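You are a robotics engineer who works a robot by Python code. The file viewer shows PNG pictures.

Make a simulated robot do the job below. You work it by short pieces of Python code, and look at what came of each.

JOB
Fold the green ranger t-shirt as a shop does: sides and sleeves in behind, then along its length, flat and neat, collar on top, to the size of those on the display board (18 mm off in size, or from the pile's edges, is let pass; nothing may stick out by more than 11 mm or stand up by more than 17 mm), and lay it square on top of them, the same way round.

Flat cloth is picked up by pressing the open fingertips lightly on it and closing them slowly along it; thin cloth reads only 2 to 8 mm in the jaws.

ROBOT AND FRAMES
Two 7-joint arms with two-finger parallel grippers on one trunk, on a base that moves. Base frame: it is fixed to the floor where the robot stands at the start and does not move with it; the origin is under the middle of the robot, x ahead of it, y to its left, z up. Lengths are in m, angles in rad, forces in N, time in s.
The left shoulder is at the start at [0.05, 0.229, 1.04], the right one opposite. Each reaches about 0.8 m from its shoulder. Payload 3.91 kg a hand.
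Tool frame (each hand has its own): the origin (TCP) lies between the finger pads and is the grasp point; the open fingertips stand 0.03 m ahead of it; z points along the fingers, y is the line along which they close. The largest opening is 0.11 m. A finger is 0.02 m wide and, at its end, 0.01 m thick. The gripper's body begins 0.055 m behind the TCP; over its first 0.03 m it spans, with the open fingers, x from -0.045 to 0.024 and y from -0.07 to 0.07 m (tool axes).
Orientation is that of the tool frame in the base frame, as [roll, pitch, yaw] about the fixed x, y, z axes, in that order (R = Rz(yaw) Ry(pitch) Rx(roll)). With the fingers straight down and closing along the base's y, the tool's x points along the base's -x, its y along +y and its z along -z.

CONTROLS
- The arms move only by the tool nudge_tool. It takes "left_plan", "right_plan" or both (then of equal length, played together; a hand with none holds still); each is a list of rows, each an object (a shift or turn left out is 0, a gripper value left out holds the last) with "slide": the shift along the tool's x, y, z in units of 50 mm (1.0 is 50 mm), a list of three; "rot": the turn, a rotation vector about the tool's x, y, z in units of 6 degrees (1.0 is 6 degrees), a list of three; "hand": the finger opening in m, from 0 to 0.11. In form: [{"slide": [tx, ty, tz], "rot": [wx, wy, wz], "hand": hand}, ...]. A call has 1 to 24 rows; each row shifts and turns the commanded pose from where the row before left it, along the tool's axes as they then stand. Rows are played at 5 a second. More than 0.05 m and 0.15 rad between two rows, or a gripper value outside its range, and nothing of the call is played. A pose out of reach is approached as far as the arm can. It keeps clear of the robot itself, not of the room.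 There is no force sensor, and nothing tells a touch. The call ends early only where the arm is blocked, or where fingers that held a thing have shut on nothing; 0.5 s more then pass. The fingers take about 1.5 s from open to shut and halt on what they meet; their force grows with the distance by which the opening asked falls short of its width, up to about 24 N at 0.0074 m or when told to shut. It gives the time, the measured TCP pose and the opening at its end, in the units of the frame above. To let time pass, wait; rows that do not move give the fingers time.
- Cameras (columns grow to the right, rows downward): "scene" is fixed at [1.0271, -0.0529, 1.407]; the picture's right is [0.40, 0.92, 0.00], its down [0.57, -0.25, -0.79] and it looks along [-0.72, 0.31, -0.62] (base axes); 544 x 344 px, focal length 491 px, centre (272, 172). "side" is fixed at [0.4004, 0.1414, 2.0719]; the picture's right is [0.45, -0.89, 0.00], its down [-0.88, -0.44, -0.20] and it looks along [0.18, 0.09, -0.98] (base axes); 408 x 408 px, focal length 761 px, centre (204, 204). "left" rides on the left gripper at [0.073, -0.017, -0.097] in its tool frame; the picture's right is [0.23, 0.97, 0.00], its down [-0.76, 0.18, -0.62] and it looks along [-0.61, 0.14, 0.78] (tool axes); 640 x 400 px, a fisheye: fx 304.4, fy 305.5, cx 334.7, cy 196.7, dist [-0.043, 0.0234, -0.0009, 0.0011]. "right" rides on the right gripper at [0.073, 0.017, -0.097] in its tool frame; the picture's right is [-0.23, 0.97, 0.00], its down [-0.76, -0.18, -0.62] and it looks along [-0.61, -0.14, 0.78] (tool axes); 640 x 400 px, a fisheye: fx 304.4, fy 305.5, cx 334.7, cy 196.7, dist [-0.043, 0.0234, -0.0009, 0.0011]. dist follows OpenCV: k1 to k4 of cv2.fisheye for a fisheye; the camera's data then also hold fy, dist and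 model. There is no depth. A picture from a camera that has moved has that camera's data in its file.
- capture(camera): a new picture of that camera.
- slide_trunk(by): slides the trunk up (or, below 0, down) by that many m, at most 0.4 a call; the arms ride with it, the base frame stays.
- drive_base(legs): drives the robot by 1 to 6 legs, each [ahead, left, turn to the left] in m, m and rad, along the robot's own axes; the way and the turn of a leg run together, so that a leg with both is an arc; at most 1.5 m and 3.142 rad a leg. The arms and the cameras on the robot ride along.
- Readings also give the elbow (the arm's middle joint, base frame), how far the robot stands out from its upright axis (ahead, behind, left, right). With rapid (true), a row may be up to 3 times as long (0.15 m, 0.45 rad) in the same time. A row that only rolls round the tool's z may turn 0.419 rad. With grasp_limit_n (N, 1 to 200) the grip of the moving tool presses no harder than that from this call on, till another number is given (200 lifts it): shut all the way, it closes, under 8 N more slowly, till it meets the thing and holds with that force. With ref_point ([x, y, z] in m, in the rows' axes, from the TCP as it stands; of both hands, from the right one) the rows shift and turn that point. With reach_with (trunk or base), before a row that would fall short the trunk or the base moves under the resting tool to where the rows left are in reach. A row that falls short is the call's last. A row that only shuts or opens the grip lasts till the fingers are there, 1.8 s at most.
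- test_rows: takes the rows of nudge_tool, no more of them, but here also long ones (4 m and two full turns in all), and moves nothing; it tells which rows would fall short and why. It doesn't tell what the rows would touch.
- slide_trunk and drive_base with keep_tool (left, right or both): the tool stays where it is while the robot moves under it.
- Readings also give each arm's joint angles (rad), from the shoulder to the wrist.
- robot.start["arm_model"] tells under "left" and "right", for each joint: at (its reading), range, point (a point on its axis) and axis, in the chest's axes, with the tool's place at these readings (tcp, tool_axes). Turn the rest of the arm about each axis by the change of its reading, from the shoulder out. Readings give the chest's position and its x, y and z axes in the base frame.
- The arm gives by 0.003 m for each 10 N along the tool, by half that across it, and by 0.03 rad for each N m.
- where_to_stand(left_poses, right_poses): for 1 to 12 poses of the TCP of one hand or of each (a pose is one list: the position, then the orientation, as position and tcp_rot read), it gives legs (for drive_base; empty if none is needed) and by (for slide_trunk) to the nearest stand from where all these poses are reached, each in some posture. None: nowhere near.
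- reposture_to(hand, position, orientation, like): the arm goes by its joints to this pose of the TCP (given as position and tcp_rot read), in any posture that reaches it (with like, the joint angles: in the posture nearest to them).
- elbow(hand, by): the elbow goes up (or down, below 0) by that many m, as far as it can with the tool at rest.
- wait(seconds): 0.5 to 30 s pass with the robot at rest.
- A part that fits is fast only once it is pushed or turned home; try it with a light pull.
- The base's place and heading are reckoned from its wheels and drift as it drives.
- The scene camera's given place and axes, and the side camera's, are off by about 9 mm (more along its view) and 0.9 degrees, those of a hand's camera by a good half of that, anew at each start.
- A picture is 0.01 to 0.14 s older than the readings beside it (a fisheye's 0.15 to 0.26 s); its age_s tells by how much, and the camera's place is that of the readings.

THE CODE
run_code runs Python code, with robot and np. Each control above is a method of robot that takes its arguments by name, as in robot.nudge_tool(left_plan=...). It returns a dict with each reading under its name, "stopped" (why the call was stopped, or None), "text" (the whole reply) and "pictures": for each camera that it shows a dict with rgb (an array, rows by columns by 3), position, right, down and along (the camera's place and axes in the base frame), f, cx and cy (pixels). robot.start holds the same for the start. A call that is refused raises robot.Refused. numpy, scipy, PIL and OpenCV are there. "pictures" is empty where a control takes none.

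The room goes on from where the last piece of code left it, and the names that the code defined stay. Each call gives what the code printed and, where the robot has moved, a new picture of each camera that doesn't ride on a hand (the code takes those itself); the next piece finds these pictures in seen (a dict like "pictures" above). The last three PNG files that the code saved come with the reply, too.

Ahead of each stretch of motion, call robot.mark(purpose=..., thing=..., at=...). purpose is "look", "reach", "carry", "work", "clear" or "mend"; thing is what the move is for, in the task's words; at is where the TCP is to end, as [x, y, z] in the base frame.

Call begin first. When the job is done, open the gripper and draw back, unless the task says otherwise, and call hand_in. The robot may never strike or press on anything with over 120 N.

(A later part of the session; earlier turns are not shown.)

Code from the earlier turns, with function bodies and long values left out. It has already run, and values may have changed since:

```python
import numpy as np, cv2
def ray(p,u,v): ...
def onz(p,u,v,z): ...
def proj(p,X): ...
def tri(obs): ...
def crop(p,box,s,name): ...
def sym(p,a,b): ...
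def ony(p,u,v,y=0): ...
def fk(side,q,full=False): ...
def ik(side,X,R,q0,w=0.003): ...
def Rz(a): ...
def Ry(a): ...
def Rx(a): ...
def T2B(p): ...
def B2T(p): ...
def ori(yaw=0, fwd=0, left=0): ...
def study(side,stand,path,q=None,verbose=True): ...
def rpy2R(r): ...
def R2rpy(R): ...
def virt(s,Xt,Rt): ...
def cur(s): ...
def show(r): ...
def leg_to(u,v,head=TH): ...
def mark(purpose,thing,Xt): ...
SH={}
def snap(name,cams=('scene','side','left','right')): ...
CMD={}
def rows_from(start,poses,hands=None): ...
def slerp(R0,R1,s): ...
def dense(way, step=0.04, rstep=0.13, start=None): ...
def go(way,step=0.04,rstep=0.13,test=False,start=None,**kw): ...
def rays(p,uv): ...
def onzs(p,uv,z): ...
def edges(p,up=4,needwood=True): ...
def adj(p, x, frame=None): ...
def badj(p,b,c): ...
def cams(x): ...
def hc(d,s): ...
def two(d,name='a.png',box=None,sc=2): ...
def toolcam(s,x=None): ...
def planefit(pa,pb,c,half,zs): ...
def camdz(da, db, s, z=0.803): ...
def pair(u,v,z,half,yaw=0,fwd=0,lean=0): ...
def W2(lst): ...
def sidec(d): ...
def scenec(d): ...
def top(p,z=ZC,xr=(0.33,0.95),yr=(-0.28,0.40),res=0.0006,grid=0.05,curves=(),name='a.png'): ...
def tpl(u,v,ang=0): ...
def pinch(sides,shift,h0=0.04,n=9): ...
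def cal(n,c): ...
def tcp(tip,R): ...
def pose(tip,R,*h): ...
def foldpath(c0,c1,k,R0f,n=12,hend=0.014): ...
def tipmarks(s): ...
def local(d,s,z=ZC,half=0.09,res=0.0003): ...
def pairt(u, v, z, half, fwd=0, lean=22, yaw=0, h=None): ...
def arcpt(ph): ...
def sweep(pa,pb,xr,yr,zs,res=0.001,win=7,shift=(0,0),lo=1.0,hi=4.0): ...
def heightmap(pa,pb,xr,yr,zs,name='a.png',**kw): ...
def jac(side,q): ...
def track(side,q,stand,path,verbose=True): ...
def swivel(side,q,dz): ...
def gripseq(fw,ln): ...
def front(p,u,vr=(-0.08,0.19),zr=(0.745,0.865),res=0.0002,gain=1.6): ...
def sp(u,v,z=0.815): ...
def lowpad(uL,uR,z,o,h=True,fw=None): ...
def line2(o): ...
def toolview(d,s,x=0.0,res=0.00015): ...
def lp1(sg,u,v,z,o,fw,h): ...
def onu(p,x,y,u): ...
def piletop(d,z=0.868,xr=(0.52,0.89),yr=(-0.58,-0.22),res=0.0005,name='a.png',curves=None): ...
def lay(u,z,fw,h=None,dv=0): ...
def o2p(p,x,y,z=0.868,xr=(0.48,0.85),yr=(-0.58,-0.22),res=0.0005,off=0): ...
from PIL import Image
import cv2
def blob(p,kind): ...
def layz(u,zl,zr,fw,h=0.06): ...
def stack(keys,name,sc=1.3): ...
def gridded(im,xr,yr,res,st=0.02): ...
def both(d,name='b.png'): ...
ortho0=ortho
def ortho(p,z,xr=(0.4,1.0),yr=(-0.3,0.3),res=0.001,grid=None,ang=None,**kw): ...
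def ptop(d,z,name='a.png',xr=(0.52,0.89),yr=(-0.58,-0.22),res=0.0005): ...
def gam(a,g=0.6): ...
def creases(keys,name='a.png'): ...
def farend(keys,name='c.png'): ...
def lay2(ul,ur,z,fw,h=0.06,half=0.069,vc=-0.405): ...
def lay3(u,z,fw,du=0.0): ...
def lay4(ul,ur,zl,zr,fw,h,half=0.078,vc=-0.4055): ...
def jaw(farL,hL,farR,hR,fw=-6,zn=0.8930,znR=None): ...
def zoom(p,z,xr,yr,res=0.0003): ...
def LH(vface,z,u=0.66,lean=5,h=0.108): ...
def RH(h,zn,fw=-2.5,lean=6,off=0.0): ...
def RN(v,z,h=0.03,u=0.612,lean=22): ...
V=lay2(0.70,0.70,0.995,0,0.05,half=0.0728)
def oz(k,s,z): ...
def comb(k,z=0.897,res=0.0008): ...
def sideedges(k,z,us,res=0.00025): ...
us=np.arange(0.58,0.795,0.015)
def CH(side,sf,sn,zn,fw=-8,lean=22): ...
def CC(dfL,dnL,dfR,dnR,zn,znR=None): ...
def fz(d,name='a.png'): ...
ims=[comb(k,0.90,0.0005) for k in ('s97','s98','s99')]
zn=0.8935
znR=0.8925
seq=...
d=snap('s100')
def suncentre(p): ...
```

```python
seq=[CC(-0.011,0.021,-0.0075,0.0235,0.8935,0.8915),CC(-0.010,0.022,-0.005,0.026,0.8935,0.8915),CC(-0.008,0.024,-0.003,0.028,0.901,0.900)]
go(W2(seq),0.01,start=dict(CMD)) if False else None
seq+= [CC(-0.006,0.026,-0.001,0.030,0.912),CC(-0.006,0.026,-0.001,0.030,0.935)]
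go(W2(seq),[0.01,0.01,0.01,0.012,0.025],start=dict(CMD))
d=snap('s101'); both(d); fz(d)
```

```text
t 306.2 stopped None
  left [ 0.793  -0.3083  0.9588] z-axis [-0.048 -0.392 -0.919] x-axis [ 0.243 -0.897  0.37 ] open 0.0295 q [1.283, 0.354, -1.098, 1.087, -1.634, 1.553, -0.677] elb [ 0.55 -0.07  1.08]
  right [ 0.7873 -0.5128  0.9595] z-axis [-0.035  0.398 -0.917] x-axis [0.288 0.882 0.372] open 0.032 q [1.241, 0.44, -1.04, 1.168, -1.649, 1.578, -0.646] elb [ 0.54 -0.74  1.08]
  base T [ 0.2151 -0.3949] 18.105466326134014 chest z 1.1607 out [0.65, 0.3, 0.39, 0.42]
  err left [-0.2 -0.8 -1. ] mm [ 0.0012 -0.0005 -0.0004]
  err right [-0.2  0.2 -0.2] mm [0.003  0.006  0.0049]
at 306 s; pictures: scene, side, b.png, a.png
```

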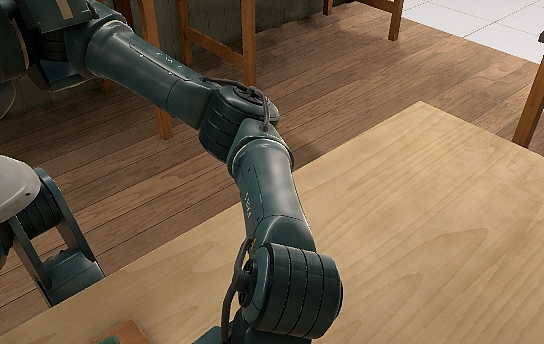

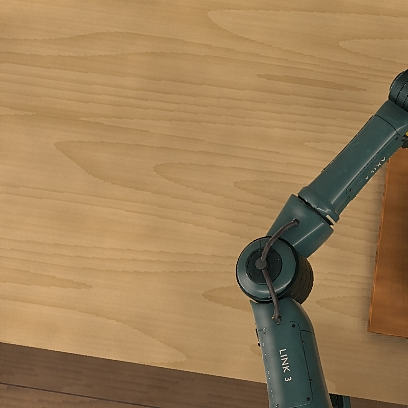

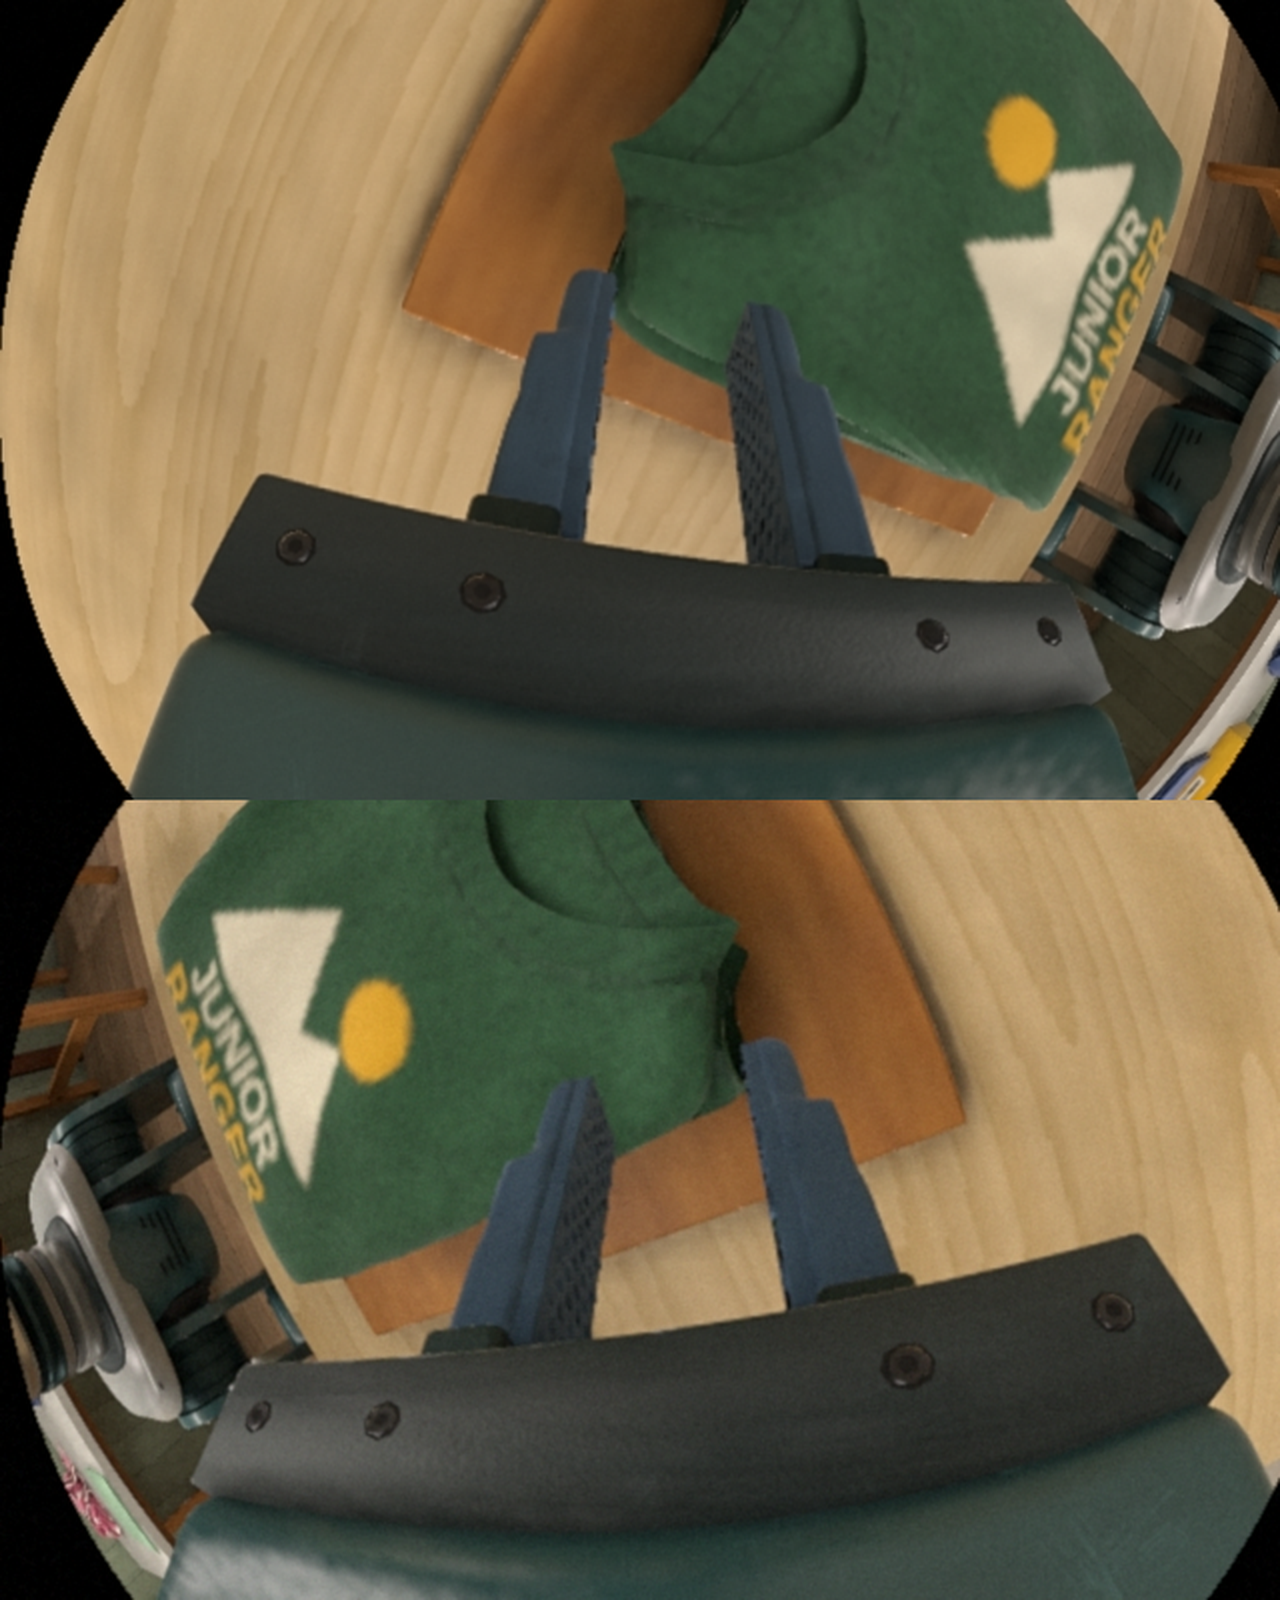

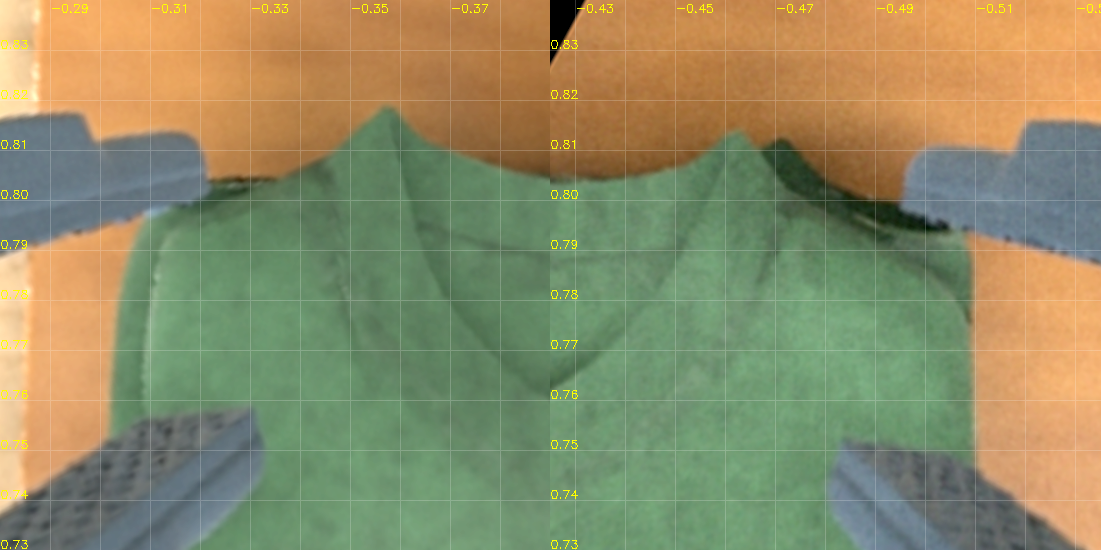

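```python
mark('clear','green ranger t-shirt on the pile',V[1][0])
go(W2([V]),0.03,start=dict(CMD))
d=snap('s102'); both(d)
xr=(0.55,0.84)
Image.fromarray(np.hstack([zoom(hc(d,'left'),0.897,xr,(-0.42,-0.28),0.00025),zoom(hc(d,'right'),0.897,xr,(-0.54,-0.40),0.00025)])).save('c.png')
Z,C=heightmap(hc(d,'left'),hc(d,'right'),(0.54,0.82),(-0.53,-0.29),np.arange(0.86,0.94,0.001),win=6,lo=1.2,hi=5,name='a.png')
o=sideedges('s102',0.895,us); print(o['left']); print(o['right']); print(o['left']-o['right'])
```

```text
t 307.9 stopped None
  left [ 0.7009 -0.3196  1.0206] z-axis [-0.005 -0.454 -0.891] x-axis [-0.013 -0.891  0.454] open 0.0497 q [1.232, 0.553, -0.997, 1.648, -1.58, 1.576, -0.574] elb [ 0.52 -0.02  1.08]
  right [ 0.6988 -0.4915  1.0218] z-axis [ 0.002  0.454 -0.891] x-axis [0.014 0.891 0.454] open 0.05 q [1.21, 0.609, -0.965, 1.679, -1.567, 1.59, -0.574] elb [ 0.51 -0.79  1.08]
  base T [ 0.2151 -0.3949] 18.105466326134014 chest z 1.1597 out [0.55, 0.3, 0.45, 0.47]
  err left [-0.2 -1.  -1.1] mm [ 0.0002 -0.0014 -0.0012]
  err right [-0.2 -0.1  0.1] mm [-0.0002  0.005  -0.0009]
du (np.float32(0.5633651), np.float64(-0.003000000000000001))
[    nan     nan     nan     nan -0.3011 -0.3004 -0.3001 -0.3006 -0.3006 -0.3011 -0.3006     nan     nan     nan -0.3081]
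[    nan     nan     nan -0.5226 -0.5074 -0.5081 -0.5089 -0.5096 -0.5089 -0.5091 -0.5099     nan     nan     nan -0.5049]
[   nan    nan    nan    nan 0.2062 0.2078 0.2087 0.209  0.2082 0.208  0.2092    nan    nan    nan 0.1967]
at 308 s; pictures: scene, side, b.png, c.png, a.png
```

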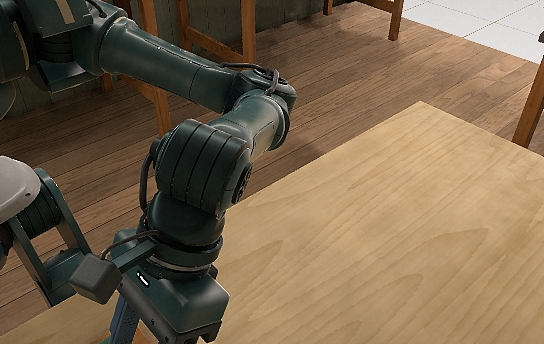

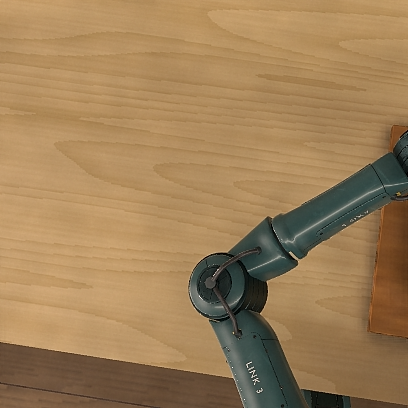

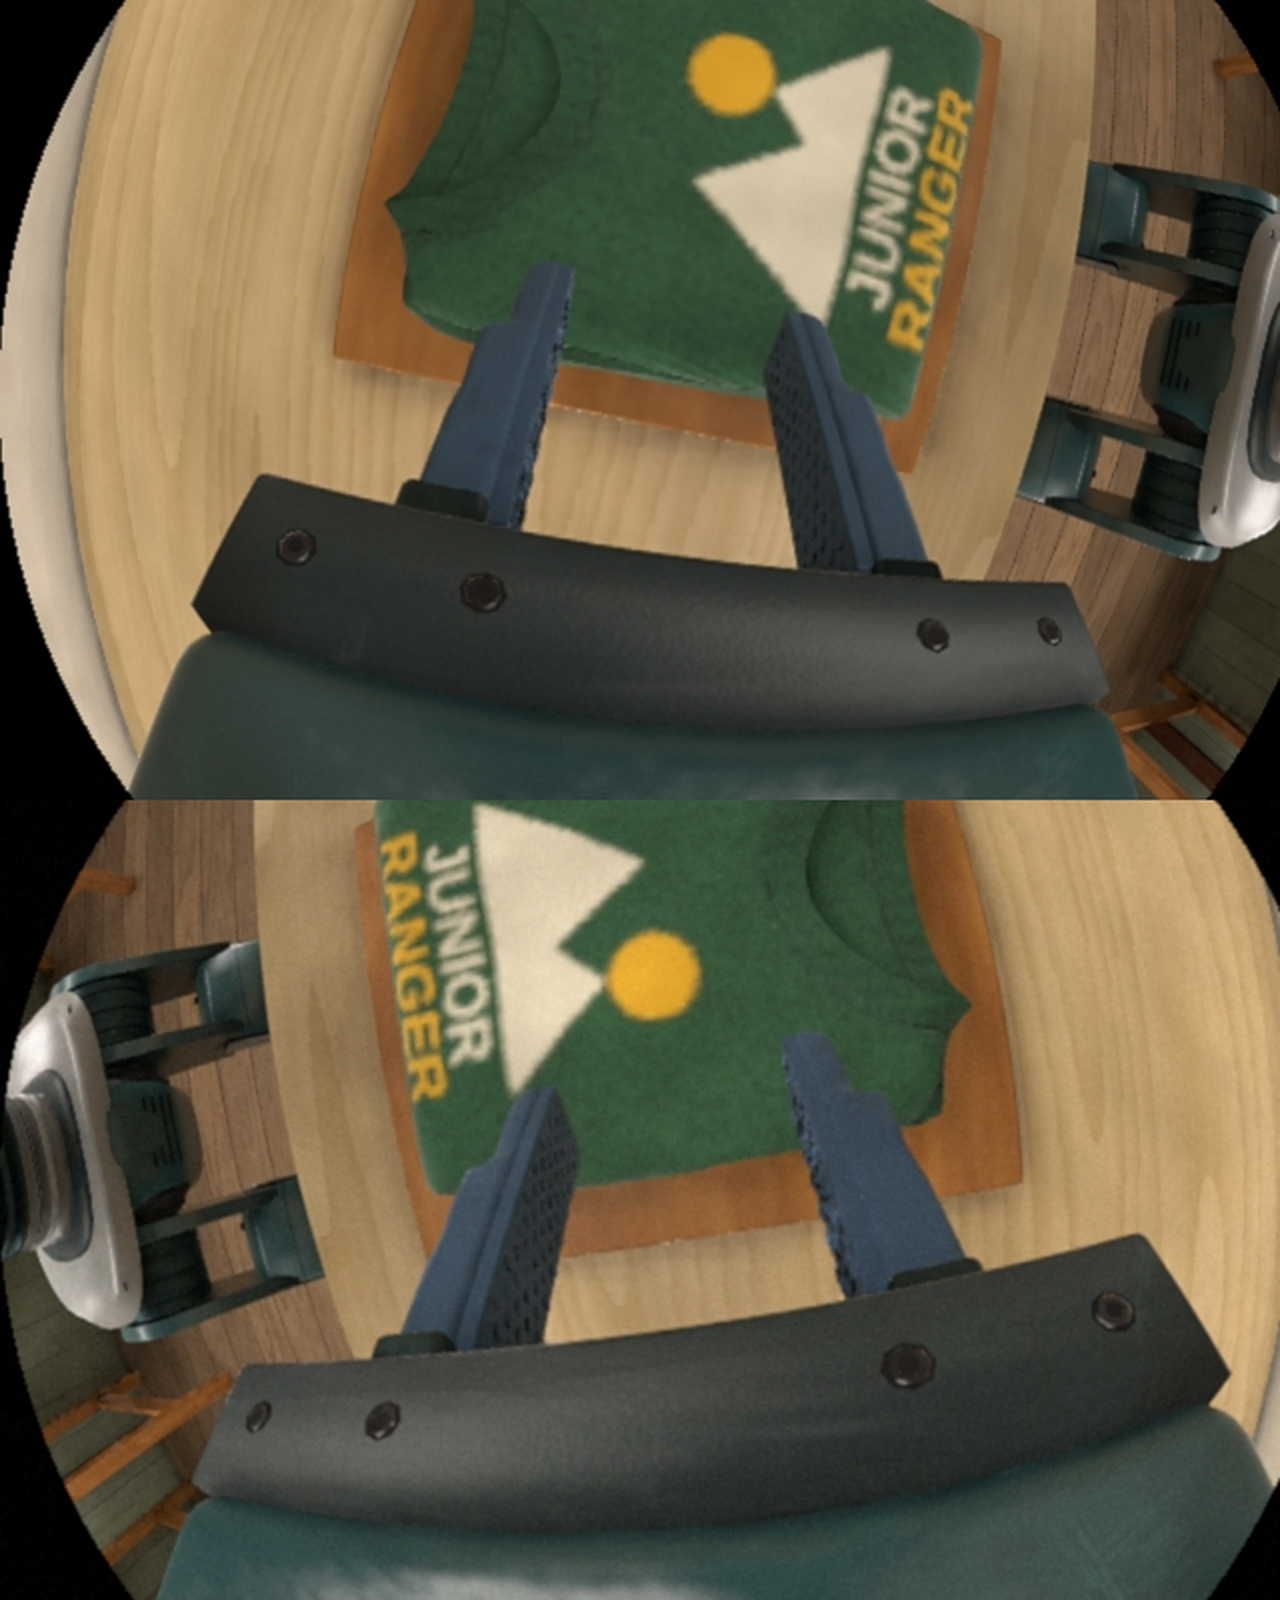

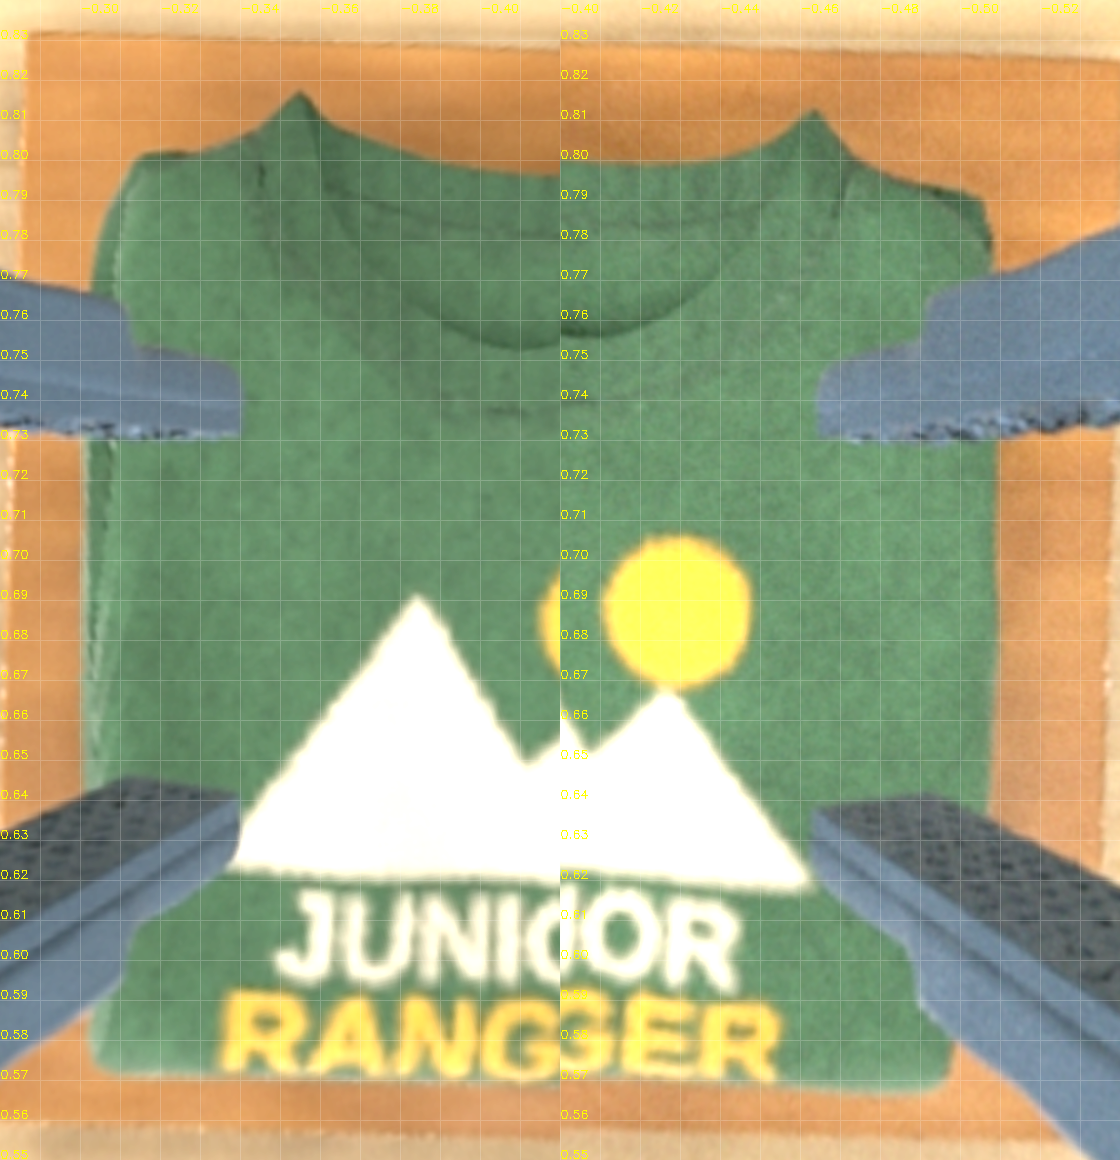

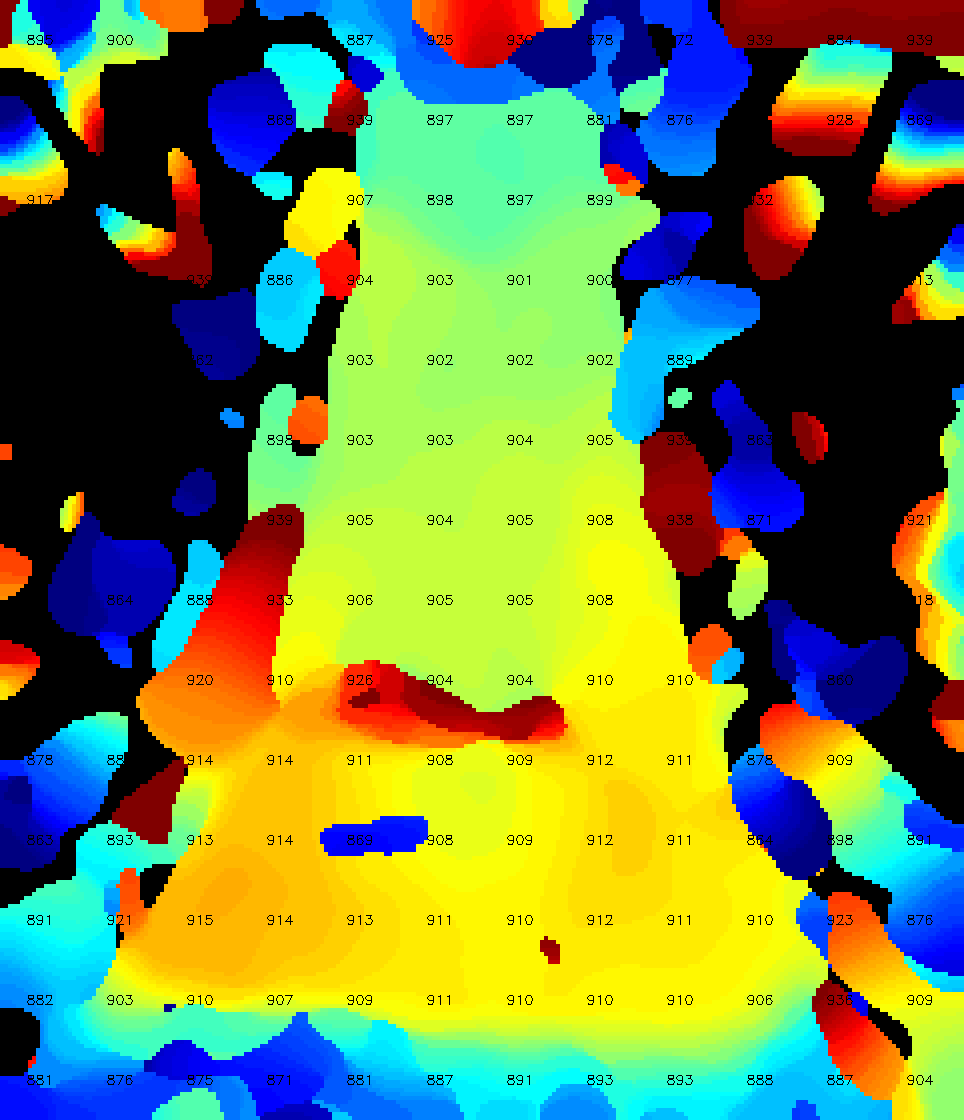

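```python
outs=[]
for s,yr in (('left',(-0.39,-0.295)),('right',(-0.515,-0.42))):
    zs=np.arange(0.87,0.94,0.001); best=None
    for dv in np.arange(-0.003,0.0031,0.001):
        Z,C=sweep(hc(SH['s101'],s),hc(SH['s102'],s),(0.56,0.82),yr,zs[::2],shift=(0,dv),win=6,lo=1.2,hi=5)
        if best is None or C.mean()>best[0]: best=(C.mean(),dv)
    Z,C=sweep(hc(SH['s101'],s),hc(SH['s102'],s),(0.56,0.82),yr,zs,shift=(0,best[1]),win=6,lo=1.2,hi=5); print(s,best)
    col=cv2.applyColorMap(((Z-zs[0])/(zs[-1]-zs[0])*255).astype(np.uint8),cv2.COLORMAP_JET)[...,::-1].copy(); col[C<0.3]=0
    col=cv2.resize(col,None,fx=4,fy=4,interpolation=cv2.INTER_NEAREST)
    for i in range(8,Z.shape[0],12):
        for j in range(8,Z.shape[1],12):
            if C[i,j]>0.3: cv2.putText(col,'%d'%round(Z[i,j]*1000),(j*4-14,i*4+4),0,0.45,(0,0,0),1)
    outs.append(col)
Image.fromarray(np.hstack(outs)).save('a.png')
```

```text
left (np.float32(0.6960679), np.float64(-0.001))
right (np.float32(0.6448667), np.float64(0.0))
at 308 s; pictures: a.png
```

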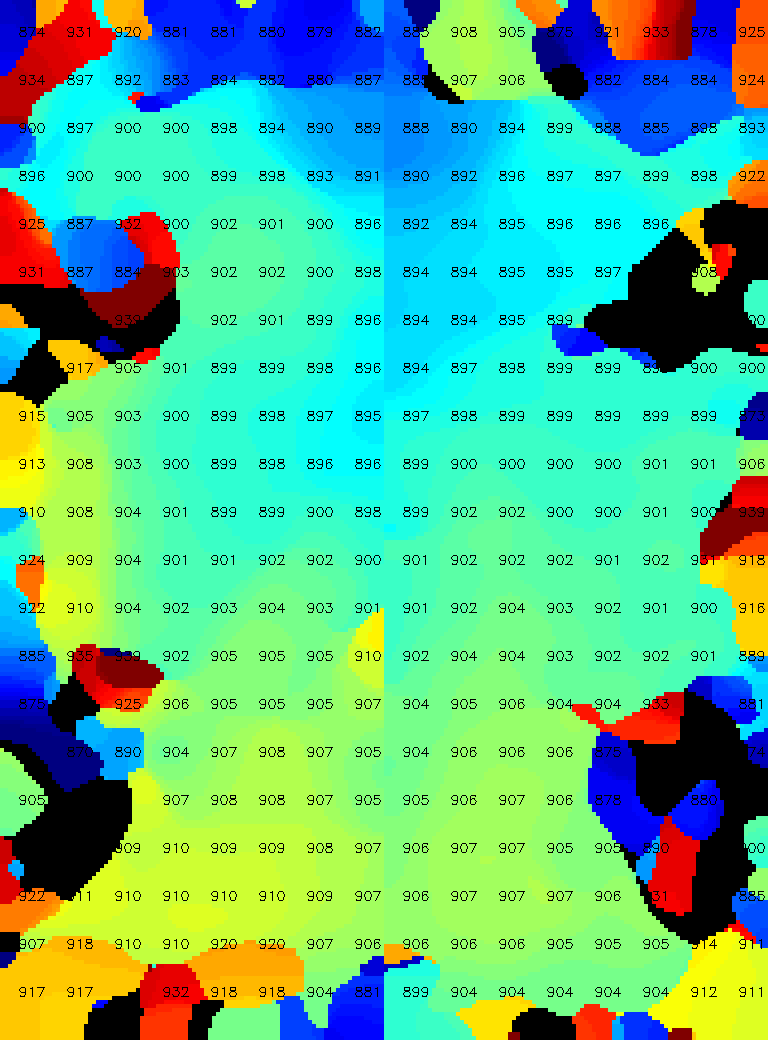

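Request:
hand_in()

```text
Handed in.
```

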